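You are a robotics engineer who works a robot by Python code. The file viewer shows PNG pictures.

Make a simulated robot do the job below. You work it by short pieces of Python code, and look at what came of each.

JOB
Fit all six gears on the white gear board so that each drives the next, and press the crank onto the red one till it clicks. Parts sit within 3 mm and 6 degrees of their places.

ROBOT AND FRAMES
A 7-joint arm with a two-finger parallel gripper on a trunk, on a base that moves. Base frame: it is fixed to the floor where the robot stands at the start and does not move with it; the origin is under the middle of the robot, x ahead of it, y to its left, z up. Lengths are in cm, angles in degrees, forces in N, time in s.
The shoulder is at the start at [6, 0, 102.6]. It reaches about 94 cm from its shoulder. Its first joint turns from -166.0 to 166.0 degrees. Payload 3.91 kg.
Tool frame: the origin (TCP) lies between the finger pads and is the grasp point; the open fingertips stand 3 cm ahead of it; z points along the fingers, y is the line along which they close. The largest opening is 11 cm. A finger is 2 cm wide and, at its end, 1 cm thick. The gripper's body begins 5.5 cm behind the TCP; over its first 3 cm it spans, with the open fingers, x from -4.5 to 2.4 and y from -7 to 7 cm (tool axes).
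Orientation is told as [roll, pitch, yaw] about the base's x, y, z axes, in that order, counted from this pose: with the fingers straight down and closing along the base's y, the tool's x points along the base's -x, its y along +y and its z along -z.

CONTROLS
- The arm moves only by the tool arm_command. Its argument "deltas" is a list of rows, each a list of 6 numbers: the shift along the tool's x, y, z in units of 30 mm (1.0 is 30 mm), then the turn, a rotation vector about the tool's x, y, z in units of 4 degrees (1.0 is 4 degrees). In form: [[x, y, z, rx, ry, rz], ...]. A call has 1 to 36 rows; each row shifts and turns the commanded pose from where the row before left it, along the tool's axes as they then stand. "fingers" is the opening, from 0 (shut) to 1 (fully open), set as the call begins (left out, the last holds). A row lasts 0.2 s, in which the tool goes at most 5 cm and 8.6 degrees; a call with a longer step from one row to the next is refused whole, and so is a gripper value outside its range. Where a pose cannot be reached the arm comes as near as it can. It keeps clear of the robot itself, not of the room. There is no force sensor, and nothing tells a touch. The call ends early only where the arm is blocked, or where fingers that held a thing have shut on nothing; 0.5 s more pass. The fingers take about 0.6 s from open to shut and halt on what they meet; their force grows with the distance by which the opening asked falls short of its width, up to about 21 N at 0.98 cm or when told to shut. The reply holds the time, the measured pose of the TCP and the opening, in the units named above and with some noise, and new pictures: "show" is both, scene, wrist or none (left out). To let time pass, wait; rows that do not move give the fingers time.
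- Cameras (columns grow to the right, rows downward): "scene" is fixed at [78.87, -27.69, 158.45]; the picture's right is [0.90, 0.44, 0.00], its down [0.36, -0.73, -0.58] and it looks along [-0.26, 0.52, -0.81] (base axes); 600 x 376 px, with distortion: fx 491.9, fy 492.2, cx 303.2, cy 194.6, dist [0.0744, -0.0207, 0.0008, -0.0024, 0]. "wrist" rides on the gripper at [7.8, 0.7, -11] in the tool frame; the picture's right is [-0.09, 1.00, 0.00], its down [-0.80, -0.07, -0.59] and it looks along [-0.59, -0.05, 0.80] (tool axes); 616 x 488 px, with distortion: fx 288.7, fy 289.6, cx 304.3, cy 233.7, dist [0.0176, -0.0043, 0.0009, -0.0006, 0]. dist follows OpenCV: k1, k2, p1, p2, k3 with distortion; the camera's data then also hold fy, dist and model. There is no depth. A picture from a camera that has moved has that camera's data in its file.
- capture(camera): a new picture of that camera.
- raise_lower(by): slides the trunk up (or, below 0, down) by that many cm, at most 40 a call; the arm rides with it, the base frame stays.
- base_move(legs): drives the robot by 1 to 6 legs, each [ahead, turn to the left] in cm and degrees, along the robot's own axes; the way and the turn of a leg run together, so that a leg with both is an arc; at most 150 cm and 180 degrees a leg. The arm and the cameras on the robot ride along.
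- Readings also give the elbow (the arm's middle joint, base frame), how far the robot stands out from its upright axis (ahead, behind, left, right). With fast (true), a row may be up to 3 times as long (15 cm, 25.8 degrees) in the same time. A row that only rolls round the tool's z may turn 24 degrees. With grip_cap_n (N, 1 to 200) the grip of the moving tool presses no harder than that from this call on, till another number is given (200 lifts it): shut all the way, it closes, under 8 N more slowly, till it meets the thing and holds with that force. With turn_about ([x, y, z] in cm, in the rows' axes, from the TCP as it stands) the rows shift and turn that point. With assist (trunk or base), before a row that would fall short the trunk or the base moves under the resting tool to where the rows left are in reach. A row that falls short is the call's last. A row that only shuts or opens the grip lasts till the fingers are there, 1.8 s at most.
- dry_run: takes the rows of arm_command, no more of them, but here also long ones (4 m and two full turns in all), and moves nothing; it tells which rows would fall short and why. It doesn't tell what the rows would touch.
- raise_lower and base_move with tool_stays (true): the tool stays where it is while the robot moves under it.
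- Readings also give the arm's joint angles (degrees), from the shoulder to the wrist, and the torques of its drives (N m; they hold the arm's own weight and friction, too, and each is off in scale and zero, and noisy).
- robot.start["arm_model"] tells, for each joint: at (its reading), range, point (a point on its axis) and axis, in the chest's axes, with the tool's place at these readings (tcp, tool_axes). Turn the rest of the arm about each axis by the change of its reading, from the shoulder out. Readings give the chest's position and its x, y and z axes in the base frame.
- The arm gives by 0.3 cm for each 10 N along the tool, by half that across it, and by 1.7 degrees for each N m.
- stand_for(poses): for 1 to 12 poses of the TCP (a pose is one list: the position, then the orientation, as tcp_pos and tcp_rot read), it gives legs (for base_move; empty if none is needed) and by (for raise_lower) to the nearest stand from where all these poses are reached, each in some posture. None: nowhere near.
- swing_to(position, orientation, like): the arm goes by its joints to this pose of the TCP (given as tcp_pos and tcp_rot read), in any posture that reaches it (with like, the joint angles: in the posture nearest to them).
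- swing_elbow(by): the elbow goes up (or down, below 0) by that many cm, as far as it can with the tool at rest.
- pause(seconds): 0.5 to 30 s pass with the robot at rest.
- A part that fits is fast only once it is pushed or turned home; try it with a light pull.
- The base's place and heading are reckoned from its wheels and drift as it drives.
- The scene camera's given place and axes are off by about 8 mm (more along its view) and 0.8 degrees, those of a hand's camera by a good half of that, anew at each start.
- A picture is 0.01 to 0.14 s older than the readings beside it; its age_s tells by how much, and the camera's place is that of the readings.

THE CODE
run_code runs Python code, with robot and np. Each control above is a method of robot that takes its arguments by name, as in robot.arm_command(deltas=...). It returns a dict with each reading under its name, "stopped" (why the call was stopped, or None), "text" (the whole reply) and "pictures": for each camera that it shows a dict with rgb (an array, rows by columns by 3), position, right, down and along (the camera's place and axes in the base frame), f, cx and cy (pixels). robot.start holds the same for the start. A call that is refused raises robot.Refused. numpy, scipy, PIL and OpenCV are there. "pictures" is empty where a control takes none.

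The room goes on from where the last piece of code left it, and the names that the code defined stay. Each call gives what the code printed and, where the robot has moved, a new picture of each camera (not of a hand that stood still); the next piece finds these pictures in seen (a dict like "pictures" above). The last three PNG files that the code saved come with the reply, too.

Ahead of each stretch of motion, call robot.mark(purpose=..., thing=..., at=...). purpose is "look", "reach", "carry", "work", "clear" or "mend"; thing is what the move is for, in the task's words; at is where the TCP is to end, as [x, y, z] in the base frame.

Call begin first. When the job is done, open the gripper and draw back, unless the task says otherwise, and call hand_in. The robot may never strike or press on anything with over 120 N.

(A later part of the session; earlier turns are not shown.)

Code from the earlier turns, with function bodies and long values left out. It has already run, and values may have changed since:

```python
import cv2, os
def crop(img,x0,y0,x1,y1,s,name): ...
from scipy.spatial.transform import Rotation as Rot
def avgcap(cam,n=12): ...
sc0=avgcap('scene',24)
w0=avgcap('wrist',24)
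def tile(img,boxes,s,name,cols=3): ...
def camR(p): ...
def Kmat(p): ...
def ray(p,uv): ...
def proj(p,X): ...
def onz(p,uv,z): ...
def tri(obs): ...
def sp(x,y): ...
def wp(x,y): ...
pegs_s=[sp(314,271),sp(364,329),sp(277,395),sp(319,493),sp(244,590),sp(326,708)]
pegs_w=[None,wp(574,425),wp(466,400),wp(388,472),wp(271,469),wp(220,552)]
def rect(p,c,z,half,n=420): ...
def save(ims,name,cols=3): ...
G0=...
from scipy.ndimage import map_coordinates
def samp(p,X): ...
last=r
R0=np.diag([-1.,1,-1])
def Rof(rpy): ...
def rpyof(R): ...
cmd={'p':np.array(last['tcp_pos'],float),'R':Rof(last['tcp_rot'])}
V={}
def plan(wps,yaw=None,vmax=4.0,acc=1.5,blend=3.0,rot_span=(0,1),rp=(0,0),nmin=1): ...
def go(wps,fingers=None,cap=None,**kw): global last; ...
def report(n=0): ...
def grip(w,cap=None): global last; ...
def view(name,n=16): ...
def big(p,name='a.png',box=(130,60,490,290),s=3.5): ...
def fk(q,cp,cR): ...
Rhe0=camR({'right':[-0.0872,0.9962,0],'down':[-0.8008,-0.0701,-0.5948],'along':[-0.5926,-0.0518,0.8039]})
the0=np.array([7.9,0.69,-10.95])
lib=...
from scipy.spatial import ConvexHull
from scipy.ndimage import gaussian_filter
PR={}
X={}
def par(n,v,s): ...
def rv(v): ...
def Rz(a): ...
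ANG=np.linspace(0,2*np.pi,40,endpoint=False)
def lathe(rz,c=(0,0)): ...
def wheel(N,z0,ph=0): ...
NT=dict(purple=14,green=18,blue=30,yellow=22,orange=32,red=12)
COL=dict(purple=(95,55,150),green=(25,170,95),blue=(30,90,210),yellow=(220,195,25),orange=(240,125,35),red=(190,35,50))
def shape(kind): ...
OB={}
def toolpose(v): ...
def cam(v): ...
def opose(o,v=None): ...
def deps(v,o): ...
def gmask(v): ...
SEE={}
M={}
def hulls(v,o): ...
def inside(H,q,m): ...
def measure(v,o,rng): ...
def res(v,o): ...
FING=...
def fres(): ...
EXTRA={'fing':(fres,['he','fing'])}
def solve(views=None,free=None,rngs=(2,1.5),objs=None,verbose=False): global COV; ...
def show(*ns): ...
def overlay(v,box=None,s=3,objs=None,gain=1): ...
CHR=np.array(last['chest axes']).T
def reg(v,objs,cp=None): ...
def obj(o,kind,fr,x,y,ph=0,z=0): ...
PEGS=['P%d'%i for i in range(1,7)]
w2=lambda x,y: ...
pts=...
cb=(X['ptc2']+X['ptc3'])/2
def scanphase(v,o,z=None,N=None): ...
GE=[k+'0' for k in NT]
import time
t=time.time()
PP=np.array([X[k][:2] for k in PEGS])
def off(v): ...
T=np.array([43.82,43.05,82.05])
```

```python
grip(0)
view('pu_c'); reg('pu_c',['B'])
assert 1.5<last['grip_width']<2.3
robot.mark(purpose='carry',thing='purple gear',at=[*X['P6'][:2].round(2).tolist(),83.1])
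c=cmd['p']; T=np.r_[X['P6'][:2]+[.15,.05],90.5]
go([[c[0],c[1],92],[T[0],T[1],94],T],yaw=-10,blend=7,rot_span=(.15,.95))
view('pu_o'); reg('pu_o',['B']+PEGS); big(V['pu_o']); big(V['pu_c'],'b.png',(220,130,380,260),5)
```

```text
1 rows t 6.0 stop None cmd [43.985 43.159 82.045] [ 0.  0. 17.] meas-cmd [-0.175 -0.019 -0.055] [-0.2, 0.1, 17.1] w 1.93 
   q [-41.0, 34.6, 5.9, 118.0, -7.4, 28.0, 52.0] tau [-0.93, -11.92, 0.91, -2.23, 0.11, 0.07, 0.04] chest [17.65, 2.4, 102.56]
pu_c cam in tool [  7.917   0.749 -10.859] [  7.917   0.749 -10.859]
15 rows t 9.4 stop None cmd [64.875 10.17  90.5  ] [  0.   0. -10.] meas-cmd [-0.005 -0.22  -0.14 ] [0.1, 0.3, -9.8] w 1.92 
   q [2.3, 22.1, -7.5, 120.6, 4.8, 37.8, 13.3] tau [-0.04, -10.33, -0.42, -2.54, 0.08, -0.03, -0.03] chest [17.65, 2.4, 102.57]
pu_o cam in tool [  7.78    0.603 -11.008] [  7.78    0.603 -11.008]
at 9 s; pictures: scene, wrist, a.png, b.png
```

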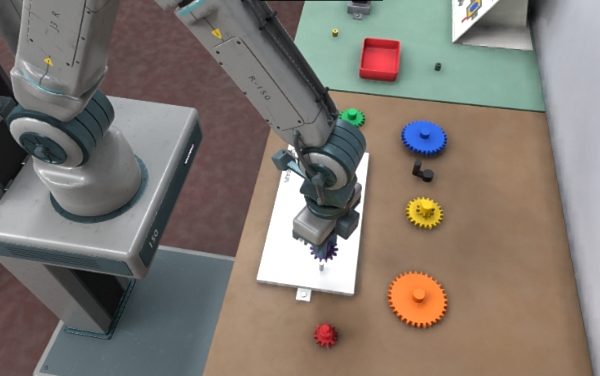

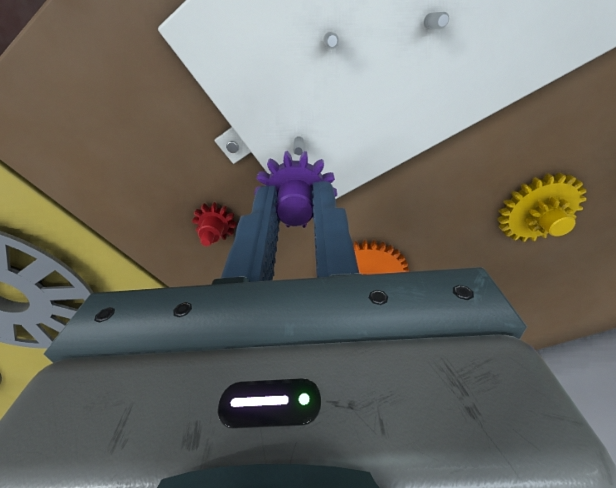

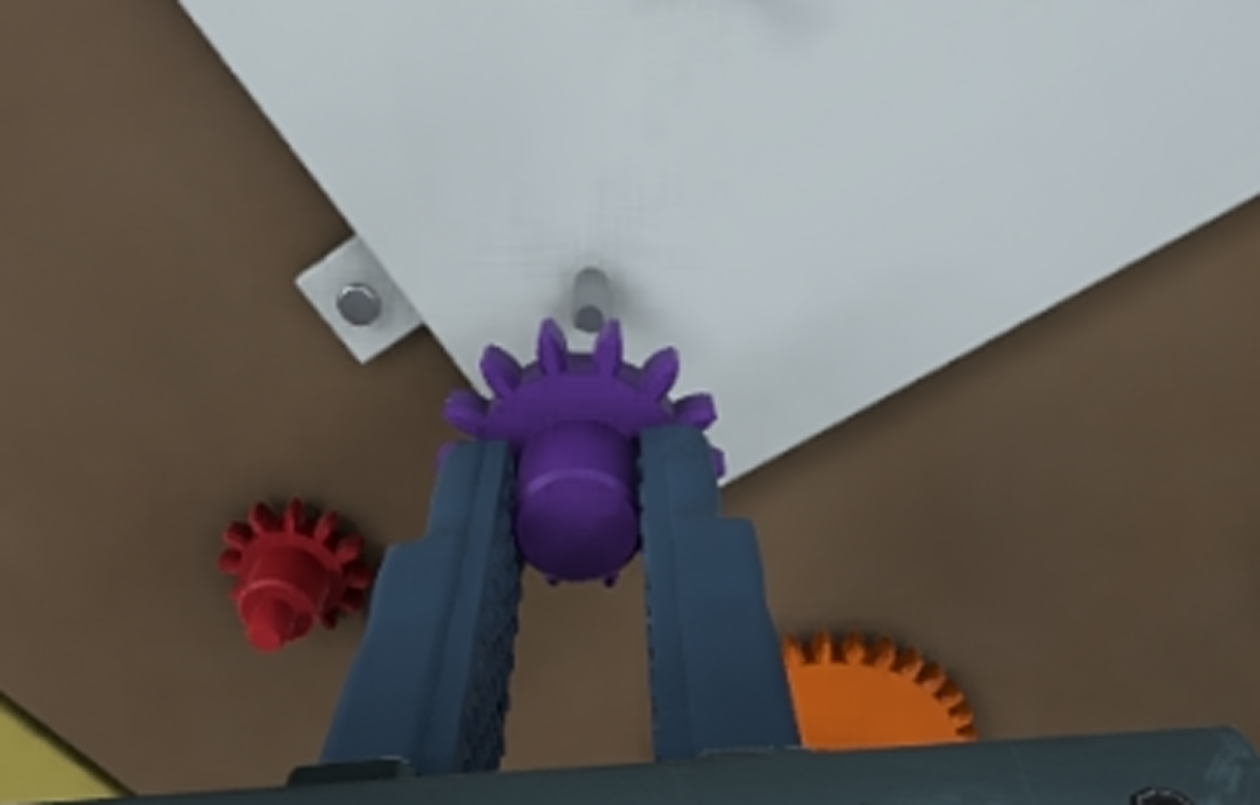

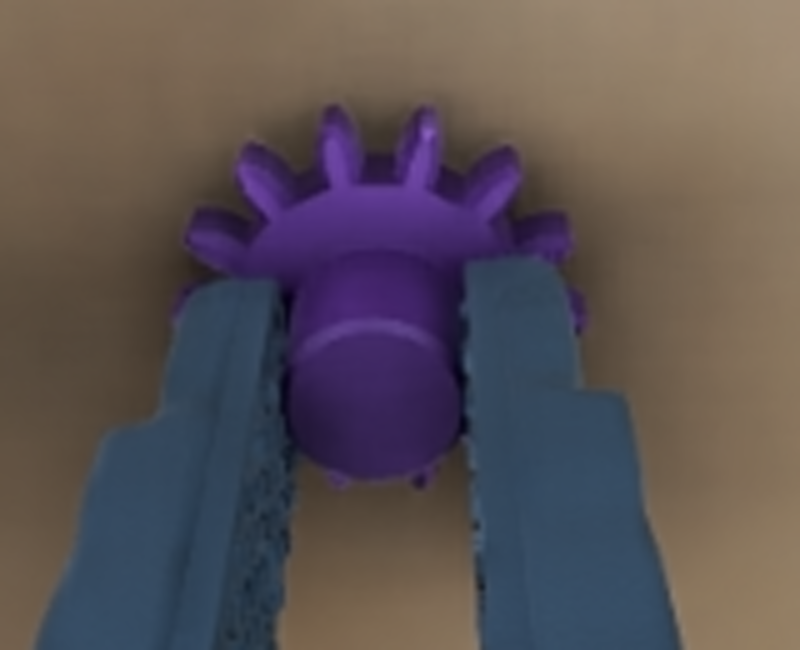

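```python
src=lib[lib.index('def measure'):lib.index('def res(')]
src=src.replace("f=map_coordinates(sig,[pp[...,1],pp[...,0]],order=3);","""f=map_coordinates(sig,[pp[...,1],pp[...,0]],order=3)
    if kind in NT:
        qo=np.round(q+n*2).astype(int); co=img[qo[:,1],qo[:,0]]; wh=(co.min(1)>95)&(co.min(1)>.72*co.max(1))
        lum=gaussian_filter(img@np.array([.3,.59,.11]) if kind!='yellow' else img[...,2],.5)
        f[wh]=map_coordinates(lum,[pp[...,1],pp[...,0]],order=3)[wh]
    pass;""")
exec(src)
def inhand(kind,vc):
    o=kind+'H'; tt,Rt=toolpose(vc); Rh=Rt@R0; t,R=opose(kind+'0'); d=Rh.T@(t-tt)
    obj(o,kind,'hand',d[0],0,X[kind+'0'][5]-rpyof(Rt)[2],d[2])
    def f():
        t,R=opose(o,vc); t0,_=opose(kind+'0'); ex=toolpose(vc)[1][:,0]
        return np.array([(t[2]-t0[2])/.02,(t-t0)@ex/.04,np.degrees(R[0,2])/.3,np.degrees(R[1,2])/.3])
    EXTRA[o]=(f,[o,kind+'0','zt','v_'+vc]); SEE[vc].append(o)
inhand('purple','pu_c')
SEE['pu_o']=['B','P4','P5','P6','purpleH','red0','yellow0','orange0']
solve(views=['pu_o'],free=['v_pu_o'],rngs=(4,3,2),objs=['B','P4','P5','P6'])
X['yellow0'][5]=scanphase('pu_o','yellow0')[0]; print(X['yellow0'])
solve(rngs=(2,1.5,1.5,1.5),verbose=True)
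show('he','fing','zb','zt','purpleH','P6','s_board','s_peg','tooth','s_purple','red0','s_red',*['v_'+v for v in SEE if v[:2]!='sc'])
def status(v,o,peg):
    t,R=opose(o,v); print(v,'tool',toolpose(v)[0],rpyof(toolpose(v)[1]),'off',off(v),'| part-peg',t-opose(peg)[0],'tilt',np.degrees(R[:2,2]),'phase',np.degrees(np.arctan2(R[1,0],R[0,0]))); return t-opose(peg)[0]
status('pu_o','purpleH','P6')
PP=np.array([X[k][:2] for k in PEGS]); print(np.linalg.norm(np.diff(PP,axis=0),axis=1))
save(overlay('pu_o',(150,0,616,290),3),'a.png'); save(overlay('pu_o',(180,120,360,260),7),'b.png')
```

```text
[76.938 30.394  0.     0.     0.    -0.383]
w1 {'B': (185, 0.13), 'P1': (25, 0.08), 'P2': (25, 0.11), 'P3': (25, 0.05), 'P4': (26, 0.14), 'P5': (29, 0.13), 'P6': (29, 0.13), 'purple0': (141, 0.2), 'green0': (94, 0.28), 'blue0': (87, 0.21), 'yellow0': (43, 0.73), 'orange0': (17, 0.32), 'red0': (85, 0.17)}
pu_h {'B': (55, 0.14), 'P1': (50, 0.09), 'P2': (41, 0.03), 'P3': (58, 0.08), 'P4': (59, 0.08), 'purple0': (224, 0.18), 'green0': (66, 0.16)}
sc0 {'B': (208, 0.1), 'purple0': (43, 0.16), 'green0': (47, 0.2), 'blue0': (88, 0.22), 'yellow0': (89, 0.31), 'orange0': (170, 0.37), 'red0': (73, 0.35)}
w0 {'B': (105, 0.06), 'P2': (25, 0.1), 'P3': (24, 0.1), 'P4': (24, 0.13), 'P5': (24, 0.15), 'P6': (7, 0.23), 'purple0': (105, 0.16), 'green0': (93, 0.21)}
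pu_g {'B': (35, 0.11), 'purple0': (226, 0.3)}
pu_c {'B': (36, 0.09), 'purpleH': (149, 0.19)}
pu_o {'B': (64, 0.08), 'P4': (57, 0.14), 'P5': (36, 0.06), 'P6': (28, 0.08), 'purpleH': (142, 0.12), 'red0': (89, 0.21), 'yellow0': (207, 0.29), 'orange0': (43, 0.22)}
he [ 0.13   0.435 -0.264 -0.247 -0.015 -0.062] +- [0.056 0.022 0.115 0.054 0.072 0.077]
fing [0.949 3.001 0.061] +- [0.018 0.077 0.028]
zb [78.984] +- [0.125]
zt [77.8] +- [0.128]
purpleH [ -0.11   -0.003  -4.133   0.271  -0.074 -18.483] +- [0.06  0.013 0.127 0.248 0.239 0.15 ]
P6 [64.52  10.096  0.     0.     0.     0.   ] +- [0.068 0.04  0.    0.    0.    0.   ]
s_board [ 8.508 16.   ] +- [0.013 0.019]
s_peg [0.391 2.101 0.185 0.273] +- [0.004 0.04  0.042 0.038]
tooth [0.375 0.246 0.229 0.194 0.074 0.883 0.168 0.317 0.134] +- [0.011 0.006 0.01  0.005 0.005 0.041 0.021 0.117 0.028]
s_purple [0.996 2.452] +- [0.034 0.06 ]
red0 [70.21   0.056  0.     0.     0.     6.866] +- [0.076 0.056 0.    0.    0.    0.306]
s_red [0.96  2.549 0.426 3.66 ] +- [0.03  0.063 0.026 0.05 ]
v_w1 [-0.021 -0.055 -0.045 -0.052 -0.015 -0.017] +- [0.029 0.028 0.026 0.052 0.059 0.043]
v_pu_h [-0.015  0.003  0.004  0.022 -0.003  0.024] +- [0.024 0.023 0.027 0.059 0.067 0.046]
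v_w0 [0.004 0.074 0.033 0.003 0.052 0.128] +- [0.064 0.06  0.034 0.07  0.083 0.071]
v_pu_g [ 0.007  0.048  0.037 -0.004  0.033 -0.021] +- [0.025 0.023 0.027 0.071 0.071 0.057]
v_pu_c [ 0.014 -0.006 -0.016 -0.006  0.019  0.025] +- [0.029 0.027 0.03  0.072 0.07  0.068]
v_pu_o [ 0.014  0.009  0.001  0.029 -0.084 -0.029] +- [0.036 0.035 0.027 0.059 0.067 0.05 ]
pu_o tool [64.932  9.893 90.402] [ 0.11   0.199 -9.847] off [ 0.057 -0.277 -0.098] | part-peg [ 0.29  -0.178  7.286] tilt [ 0.058 -0.397] phase -28.33015728982137
[4.55  6.038 6.044 6.336 6.944]
at 9 s; pictures: a.png, b.png
```

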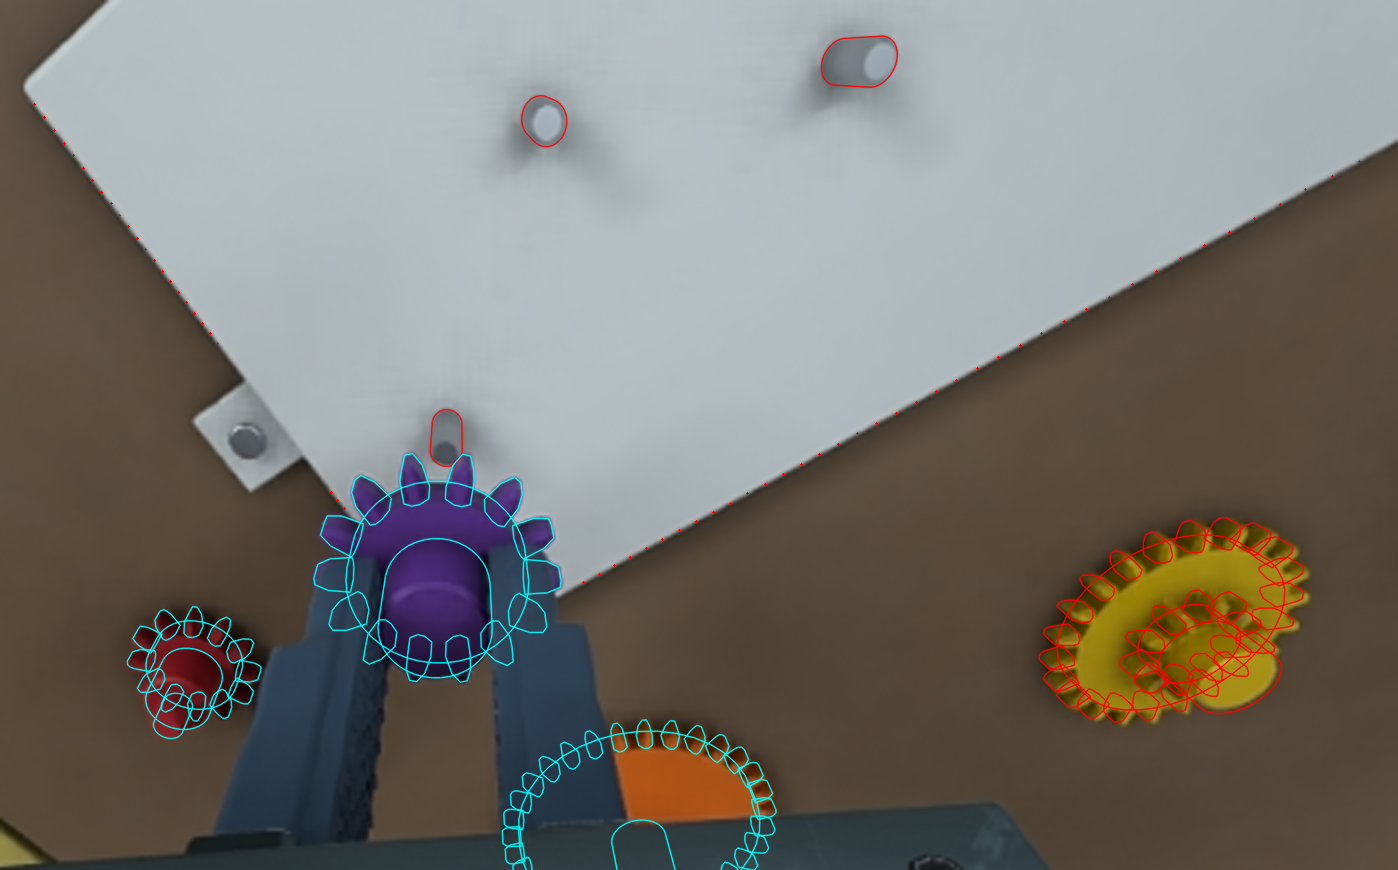

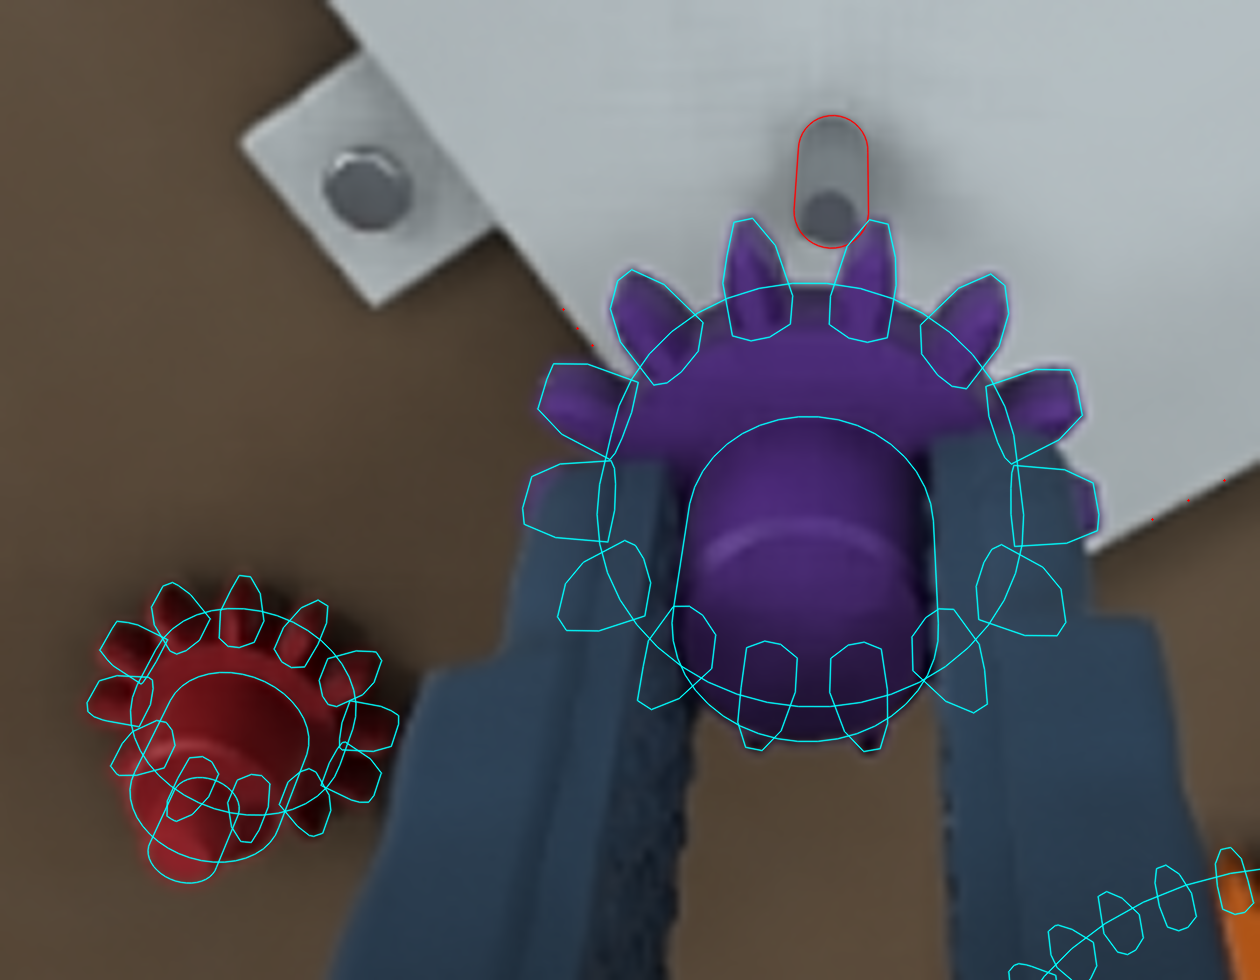

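```python
d=status('pu_o','purpleH','P6')
go([cmd['p']-d+[0,0,2.55]],vmax=2.5,acc=1.0)
view('pu_a'); reg('pu_a',['B','P4','P5','purpleH'])
def quick(v,o=None,objs=None):
    solve(views=[v],free=['v_'+v],rngs=(3,2,1.5),objs=objs or [x for x in SEE[v] if x[-1]!='H'],verbose=True)
    if o: print('held residual',end=' '); measure(v,o,1.5); par('b_'+v+o,[0],.15); print(np.median(np.abs(res(v,o))))
quick('pu_a','purpleH'); status('pu_a','purpleH','P6')
solve(rngs=(1.5,1.5)); d=status('pu_a','purpleH','P6'); show('purpleH','zb','zt','v_pu_a')
save(overlay('pu_a',(100,0,616,290),3),'a.png')
```

```text
pu_o tool [64.932  9.893 90.402] [ 0.11   0.199 -9.847] off [ 0.057 -0.277 -0.098] | part-peg [ 0.29  -0.178  7.286] tilt [ 0.058 -0.397] phase -28.33015728982137
5 rows t 10.8 stop None cmd [64.585 10.348 85.764] [  0.   0. -10.] meas-cmd [-0.195 -0.108 -0.134] [0.1, 0.4, -9.8] w 1.92 
   q [2.6, 27.5, -6.5, 122.5, 6.1, 30.5, 12.7] tau [-0.44, -10.88, -0.09, -2.02, 0.14, -0.06, 0.01] chest [17.65, 2.39, 102.57]
pu_a cam in tool [  7.867   0.703 -11.014] [  7.867   0.703 -11.014]
pu_a {'B': (60, 0.05), 'P4': (75, 0.09), 'P5': (44, 0.15)}
held residual 0.1999999999999863
pu_a tool [64.575 10.272 85.682] [ 0.082  0.244 -9.838] off [-0.01  -0.076 -0.082] | part-peg [-0.07   0.2    2.566] tilt [ 0.107 -0.377] phase -28.320901384894576
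pu_a tool [64.518 10.253 85.684] [ 0.066  0.268 -9.828] off [-0.067 -0.094 -0.08 ] | part-peg [-0.074  0.201  2.569] tilt [ 0.155 -0.404] phase -28.39014845013649
purpleH [ -0.118  -0.001  -4.124   0.305  -0.046 -18.562] +- [0.059 0.013 0.126 0.229 0.222 0.125]
zb [78.992] +- [0.124]
zt [77.811] +- [0.127]
v_pu_a [ 0.061  0.021 -0.003  0.025 -0.029 -0.052] +- [0.028 0.027 0.026 0.064 0.068 0.056]
at 11 s; pictures: scene, wrist, a.png
```

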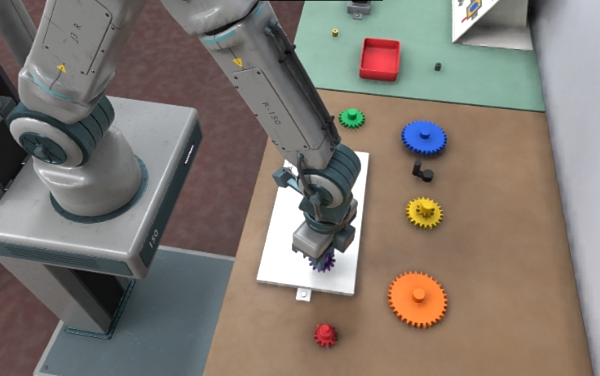

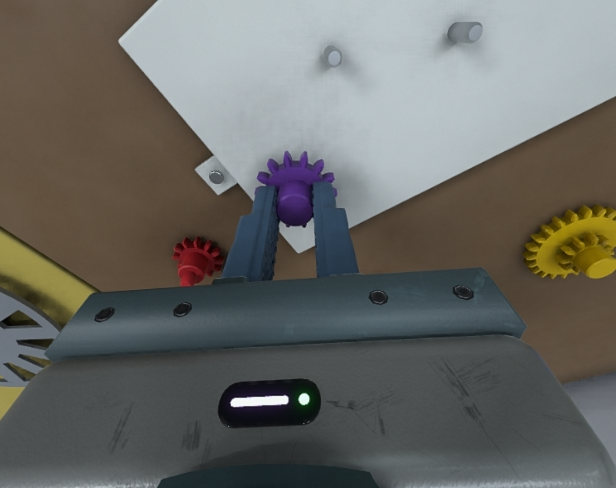

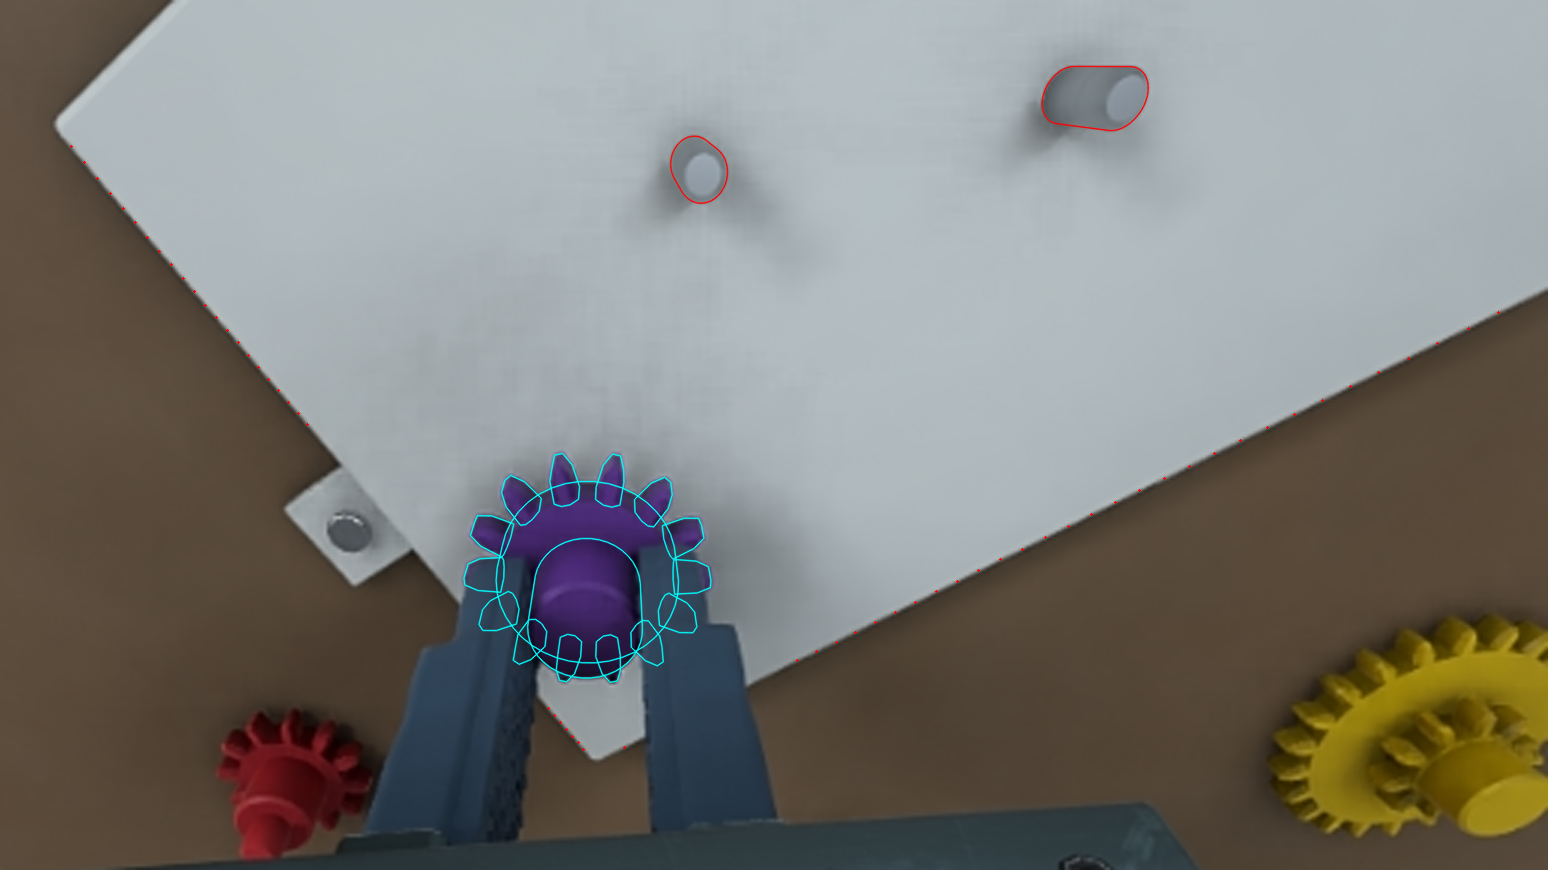

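```python
go([cmd['p']+[.06,-.16,-.3]],vmax=1,acc=1.0)
view('pu_b'); reg('pu_b',['B','P4','P5','purpleH'])
quick('pu_b','purpleH'); d=status('pu_b','purpleH','P6')
```

```text
2 rows t 11.6 stop None cmd [64.645 10.188 85.464] [  0.   0. -10.] meas-cmd [-0.315 -0.058  0.026] [0.1, 0.4, -9.8] w 1.92 
   q [3.0, 27.8, -6.4, 122.6, 6.2, 30.1, 12.3] tau [0.13, -11.15, -0.22, -2.04, 0.17, -0.08, -0.03] chest [17.65, 2.39, 102.56]
pu_b cam in tool [  7.71    0.628 -10.665] [  7.71    0.628 -10.665]
pu_b {'B': (62, 0.05), 'P4': (75, 0.04), 'P5': (45, 0.09)}
held residual 0.10000000000011763
pu_b tool [64.515 10.055 85.4  ] [ 0.068  0.299 -9.804] off [-0.131 -0.132 -0.064] | part-peg [-0.08   0.004  2.285] tilt [ 0.186 -0.411] phase -28.365929515007686
at 12 s; pictures: scene, wrist
```

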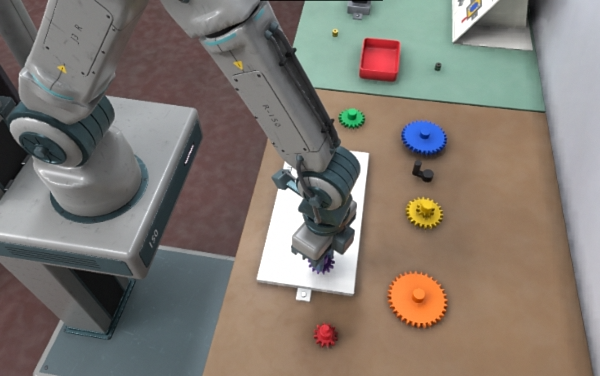

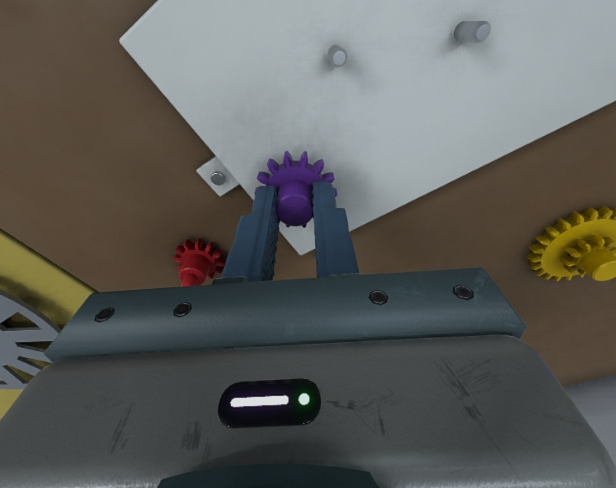

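```python
c=cmd['p']; go([c+[.06,0,-.15],c+[.06,0,-.85]],vmax=.35,acc=.5,blend=.1)
view('pu_d'); reg('pu_d',['B','P4','P5','purpleH'])
quick('pu_d','purpleH'); d=status('pu_d','purpleH','P6')
```

```text
4 rows t 12.8 stop None cmd [64.705 10.188 84.614] [  0.   0. -10.] meas-cmd [-0.165 -0.088 -0.134] [0.1, 0.4, -9.8] w 1.92 
   q [3.2, 29.1, -6.1, 122.7, 6.4, 28.8, 12.2] tau [-0.03, -11.01, -0.09, -2.17, 0.22, 0.0, -0.06] chest [17.65, 2.39, 102.56]
pu_d cam in tool [  7.792   0.625 -10.915] [  7.792   0.625 -10.915]
pu_d {'B': (59, 0.03), 'P4': (81, 0.14), 'P5': (48, 0.07)}
held residual 0.19999999999997076
pu_d tool [64.56  10.06  84.452] [ 0.03   0.314 -9.835] off [-0.145 -0.128 -0.162] | part-peg [-0.036  0.006  1.337] tilt [ 0.207 -0.376] phase -28.39684600671917
at 13 s; pictures: scene, wrist
```

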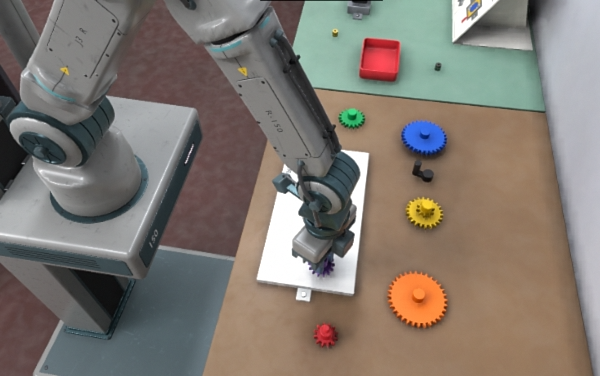

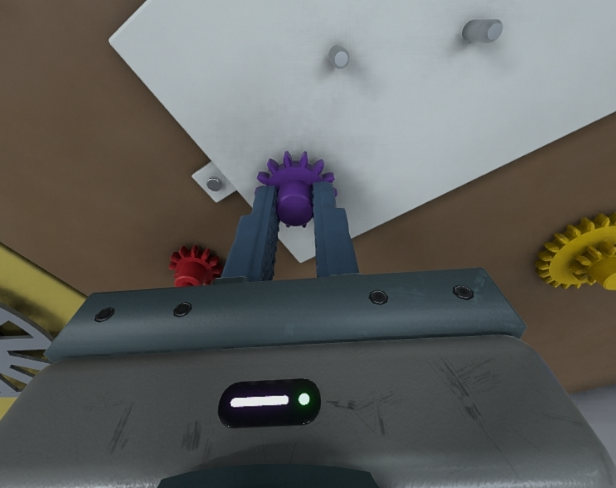

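```python
go([cmd['p']+[0.01,0,-1.37]],vmax=.6,acc=.5)
view('pu_e'); reg('pu_e',['B','P4','P5','purpleH'])
quick('pu_e','purpleH'); d=status('pu_e','purpleH','P6')
if d[2]<.15:
    robot.mark(purpose='clear',thing='purple gear',at=(cmd['p']+[0,0,5]).tolist())
    grip(4.0)
    view('pu_f'); obj('purple1','purple','zb',*X['P6'][:2],-28.4); PR['purple1'][1][2]=.3
    reg('pu_f',['B','P4','P5','purple1'])
    solve(views=['pu_f'],free=['v_pu_f','purple1'],rngs=(3,2,1.5),verbose=True); show('purple1','P6','red0')
    save(overlay('pu_f',(100,0,616,290),3),'a.png')
```

```text
4 rows t 13.9 stop None cmd [64.715 10.188 83.244] [  0.   0. -10.] meas-cmd [-0.055 -0.118 -0.144] [0.1, 0.3, -9.8] w 1.92 
   q [3.5, 30.9, -5.8, 122.6, 6.8, 27.0, 11.8] tau [-0.41, -10.66, -0.91, -1.81, -0.06, -0.1, 0.02] chest [17.63, 2.4, 102.57]
pu_e cam in tool [  7.898   0.704 -10.938] [  7.898   0.704 -10.938]
pu_e {'B': (54, 0.09), 'P4': (96, 0.09), 'P5': (52, 0.09)}
held residual 0.199999999999885
pu_e tool [64.625 10.055 83.139] [ 0.043  0.248 -9.797] off [-0.09  -0.133 -0.105] | part-peg [0.034 0.001 0.024] tilt [ 0.141 -0.378] phase -28.35877472796214
1 rows t 14.4 stop None cmd [64.715 10.188 83.244] [  0.   0. -10.] meas-cmd [-0.045 -0.128 -0.164] [0.0, 0.2, -10.3] w 4.03 
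   q [3.3, 30.9, -6.0, 122.7, 6.9, 26.9, 12.3] tau [0.28, -11.34, -0.06, -1.85, 0.17, 0.0, -0.07] chest [17.65, 2.39, 102.56]
pu_f cam in tool [  7.889   0.637 -11.013] [  7.889   0.637 -11.013]
pu_f {'B': (62, 0.1), 'P4': (92, 0.12), 'P5': (52, 0.09), 'purple1': (209, 0.13)}
purple1 [ 64.469  10.076   0.06    0.      0.    -28.459] +- [0.026 0.011 0.051 0.    0.    0.11 ]
P6 [64.458 10.08   0.     0.     0.     0.   ] +- None
red0 [70.123  0.038  0.     0.     0.     6.788] +- None
at 14 s; pictures: scene, wrist, a.png
```

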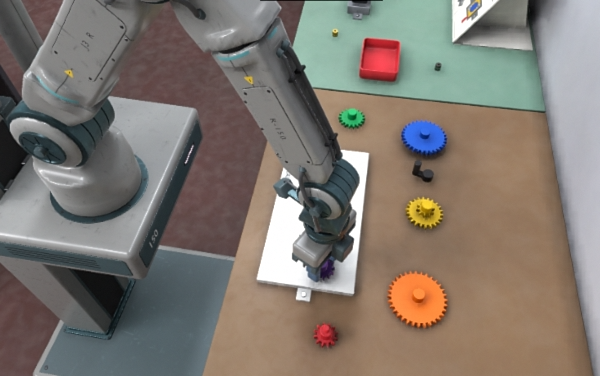

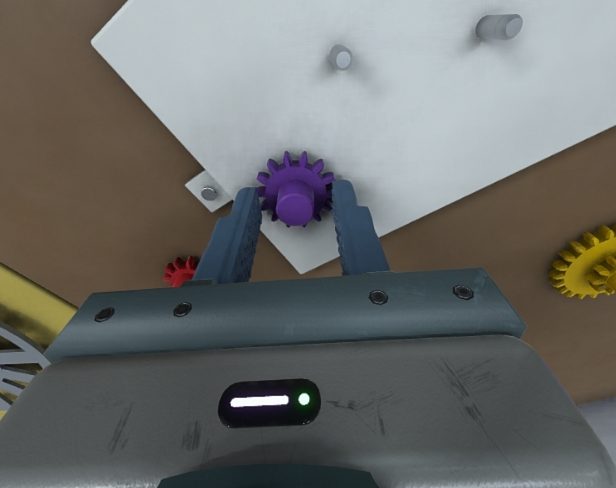

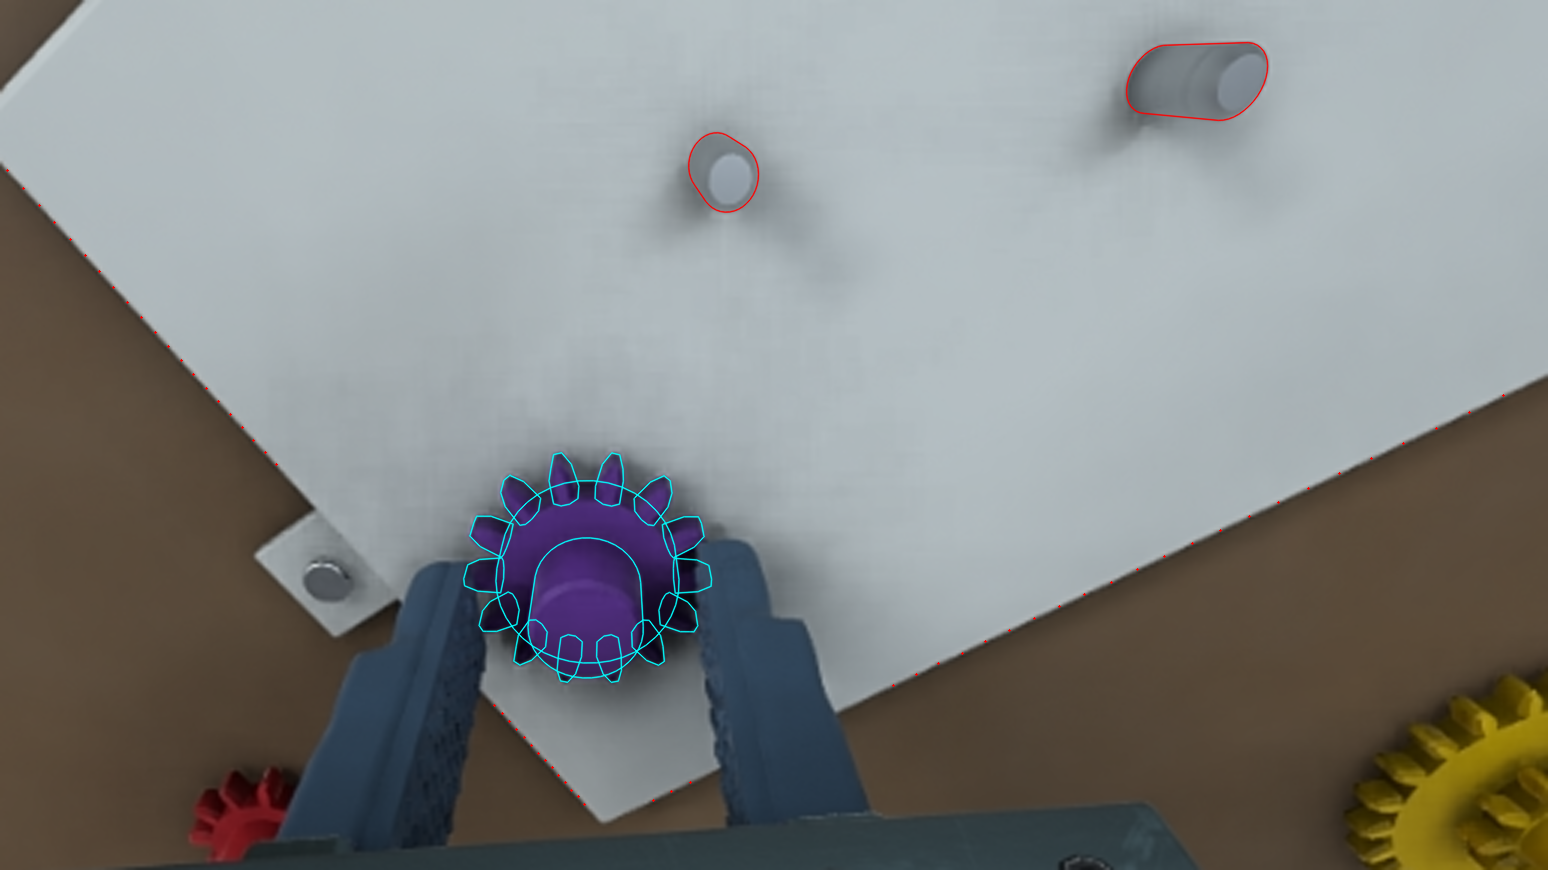

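```python
OFF=np.array([-.09,-.13,-.1])
T=np.r_[X['red0'][:2]+[.04,0],81.98]; c=cmd['p'].copy()
robot.mark(purpose='reach',thing='red gear',at=T.round(2).tolist())
T=T-OFF
go([[c[0],c[1],89],[T[0],T[1],89],T],yaw=-10,vmax=3,acc=1.0,blend=4)
view('re_g'); reg('re_g',['B','red0'])
solve(views=['re_g'],free=['v_re_g'],rngs=(4,3,2,1.5),verbose=True)
print(toolpose('re_g')[0]-opose('red0')[0],off('re_g'))
save(overlay('re_g',(100,0,616,290),3),'a.png'); crop(V['re_g']['rgb']*1.5,230,140,360,260,8,'b.png')
```

```text
11 rows t 17.1 stop None cmd [70.253  0.168 82.08 ] [  0.   0. -10.] meas-cmd [-0.143 -0.068 -0.04 ] [0.0, 0.2, -10.3] w 4.03 
   q [16.2, 37.3, -6.5, 112.2, 7.7, 31.2, -1.1] tau [-0.42, -13.0, -0.65, -2.1, 0.06, -0.1, -0.03] chest [17.65, 2.39, 102.57]
re_g cam in tool [  7.803   0.723 -10.973] [  7.803   0.723 -10.973]
re_g {'B': (35, 0.15), 'red0': (193, 0.28)}
[0.083 0.111 4.16 ] [-0.047 -0.019 -0.109]
at 17 s; pictures: scene, wrist, a.png, b.png
```

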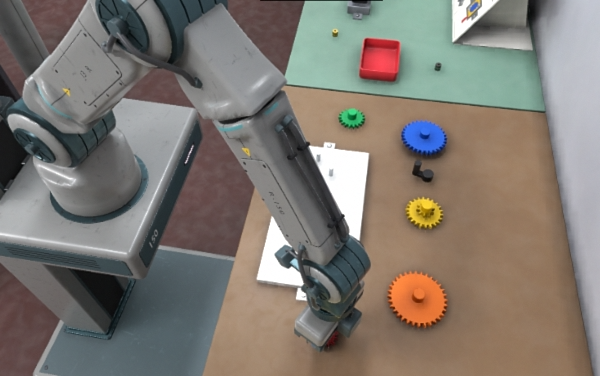

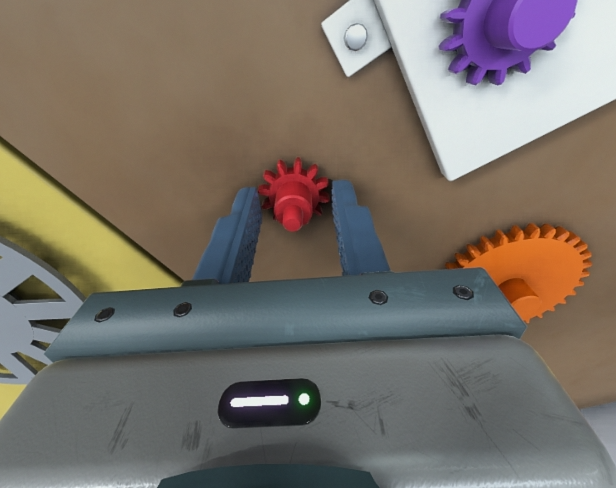

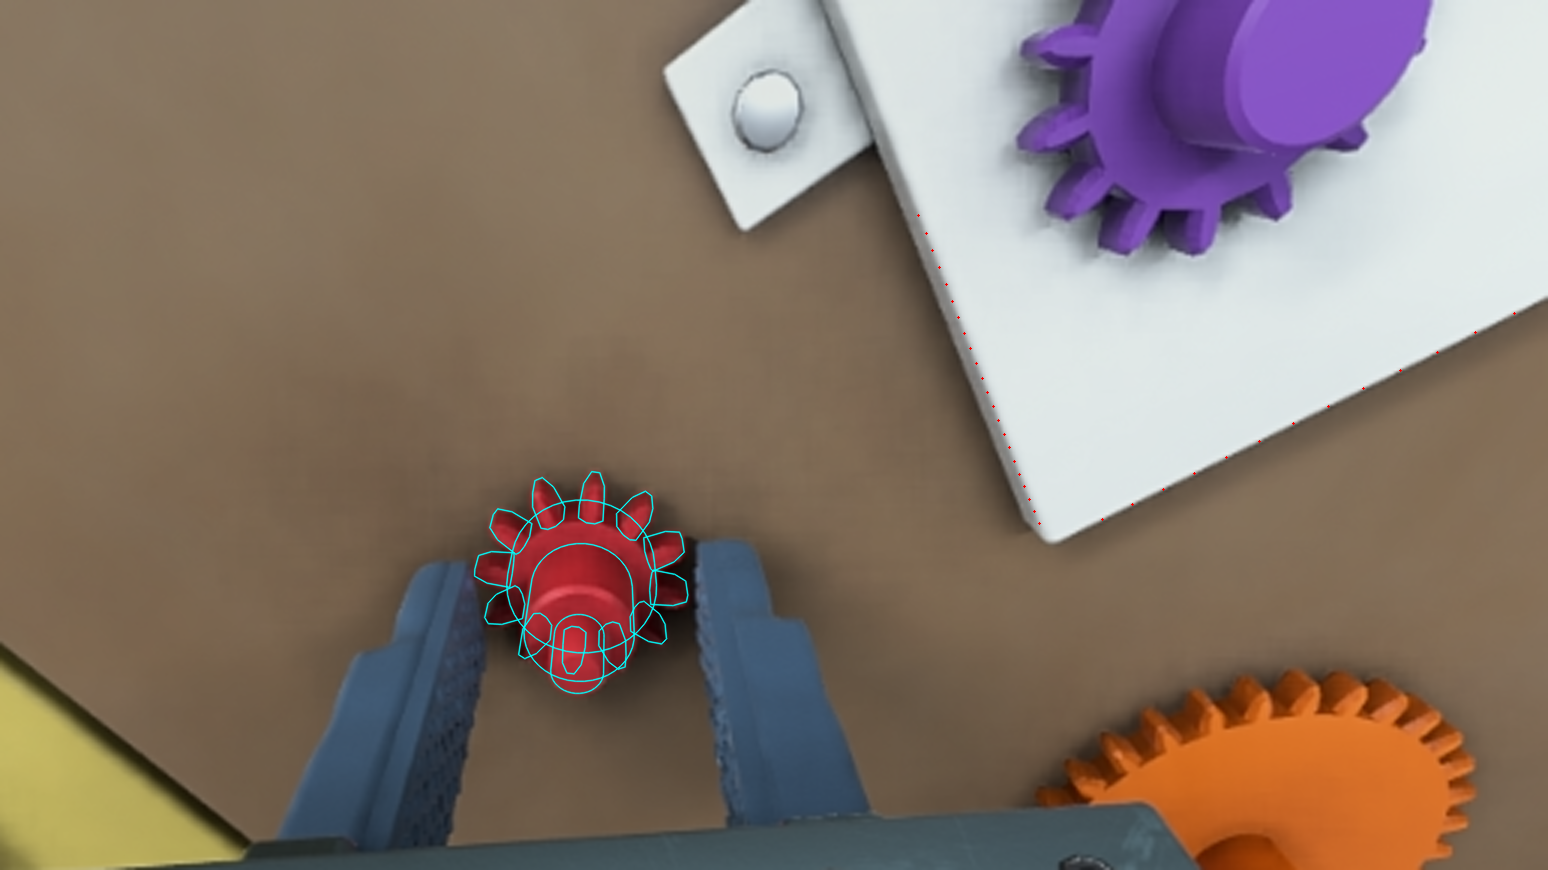

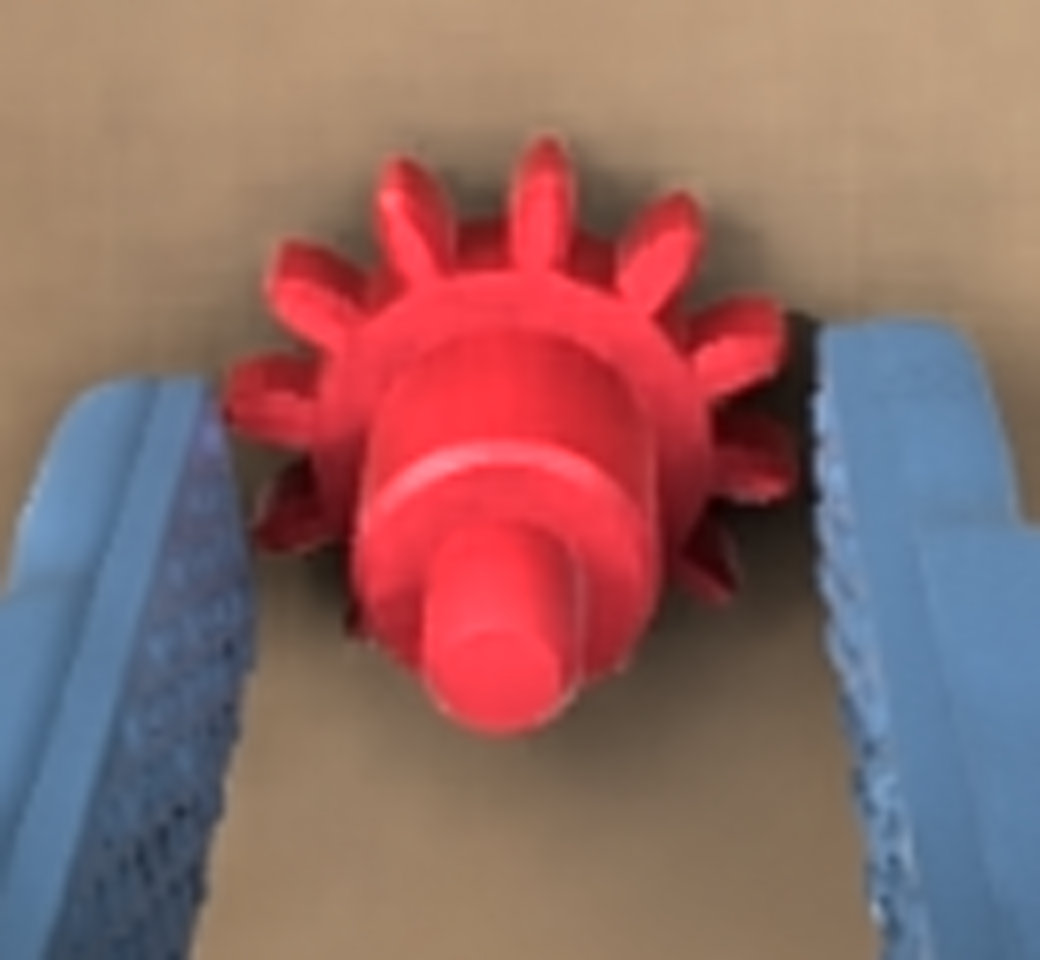

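```python
grip(0); view('re_c'); reg('re_c',['B','purple1']); SEE['re_g']+=['purple1','orange0']
assert 1.5<last['grip_width']<2.3
inhand('red','re_c')
for v in('pu_b','pu_d','pu_e'): SEE.pop(v)
solve(rngs=(2,1.5,1.5)); show('redH','purple1','tooth','zb','zt','he')
def target(o,peg,yaw,h): return opose(peg)[0]+[0,0,h]-Rz(yaw)@X[o][:3]
OFF=np.array([-.09,-.06,-.1])
robot.mark(purpose='carry',thing='red gear',at=target('redH','P1',35,0).round(2).tolist())
T=target('redH','P1',35,2.9)-OFF; c=cmd['p'].copy()
go([[c[0],c[1],90],[T[0],T[1],90.5],T],yaw=35,blend=5,acc=1.0,rot_span=(.15,.9))
view('re_a'); reg('re_a',['B','P2','P3','P4','P5','redH','green0'])
quick('re_a','redH'); status('re_a','redH','P1')
solve(rngs=(1.5,1.5)); d=status('re_a','redH','P1'); show('redH','zb','zt','he','v_re_a')
save(overlay('re_a',(0,0,616,290),2.5),'a.png')
```

```text
1 rows t 17.6 stop None cmd [70.253  0.168 82.08 ] [  0.   0. -10.] meas-cmd [-0.143 -0.068 -0.03 ] [0.0, 0.2, -9.8] w 1.91 
   q [16.3, 37.2, -6.4, 112.2, 7.5, 31.2, -1.5] tau [-0.98, -12.93, -1.02, -2.27, 0.01, 0.08, 0.04] chest [17.65, 2.39, 102.57]
re_c cam in tool [  7.713   0.663 -10.913] [  7.713   0.663 -10.913]
redH [-0.023 -0.002 -4.131  0.278 -0.09  16.648] +- [0.056 0.013 0.119 0.24  0.26  0.367]
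purple1 [ 64.455  10.062   0.081   0.      0.    -28.446] +- [0.054 0.022 0.02  0.    0.    0.069]
tooth [0.387 0.239 0.212 0.187 0.073 0.908 0.157 0.294 0.144] +- [0.007 0.004 0.005 0.003 0.003 0.024 0.012 0.077 0.017]
zb [79.002] +- [0.116]
zt [77.823] +- [0.118]
he [ 0.118  0.472 -0.272 -0.183  0.028  0.078] +- [0.051 0.017 0.11  0.043 0.053 0.051]
16 rows t 21.2 stop None cmd [53.23  32.311 86.133] [ 0.  0. 35.] meas-cmd [-0.06   0.049 -0.223] [-0.1, 0.0, 35.0] w 1.91 
   q [-21.0, 26.6, 6.8, 123.7, -6.2, 30.0, 14.0] tau [-1.0, -10.49, 0.42, -2.43, -0.02, -0.1, 0.05] chest [17.64, 2.4, 102.57]
re_a cam in tool [  7.901   0.606 -10.861] [  7.901   0.606 -10.861]
re_a {'B': (73, 0.35), 'P2': (22, 0.13), 'P3': (60, 0.23), 'P4': (73, 0.14), 'green0': (119, 0.15)}
held residual 0.10000000000001635
re_a tool [53.21  32.224 85.916] [-0.055  0.102 35.032] off [-0.02  -0.088 -0.217] | part-peg [ 0.066 -0.035  2.784] tilt [ 0.138 -0.176] phase 51.6792997486404
re_a tool [53.206 32.255 85.909] [-0.076  0.07  35.011] off [-0.024 -0.056 -0.223] | part-peg [ 0.067 -0.025  2.782] tilt [ 0.147 -0.294] phase 51.844136831973415
redH [-0.047  0.001 -4.09   0.401 -0.119 16.834] +- [0.049 0.012 0.112 0.203 0.235 0.275]
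zb [79.037] +- [0.109]
zt [77.858] +- [0.111]
he [ 0.145  0.472 -0.313 -0.186  0.03   0.075] +- [0.045 0.016 0.104 0.041 0.05  0.049]
v_re_a [ 0.01  -0.04   0.025 -0.05   0.019  0.02 ] +- [0.019 0.024 0.019 0.055 0.064 0.042]
at 21 s; pictures: scene, wrist, a.png
```

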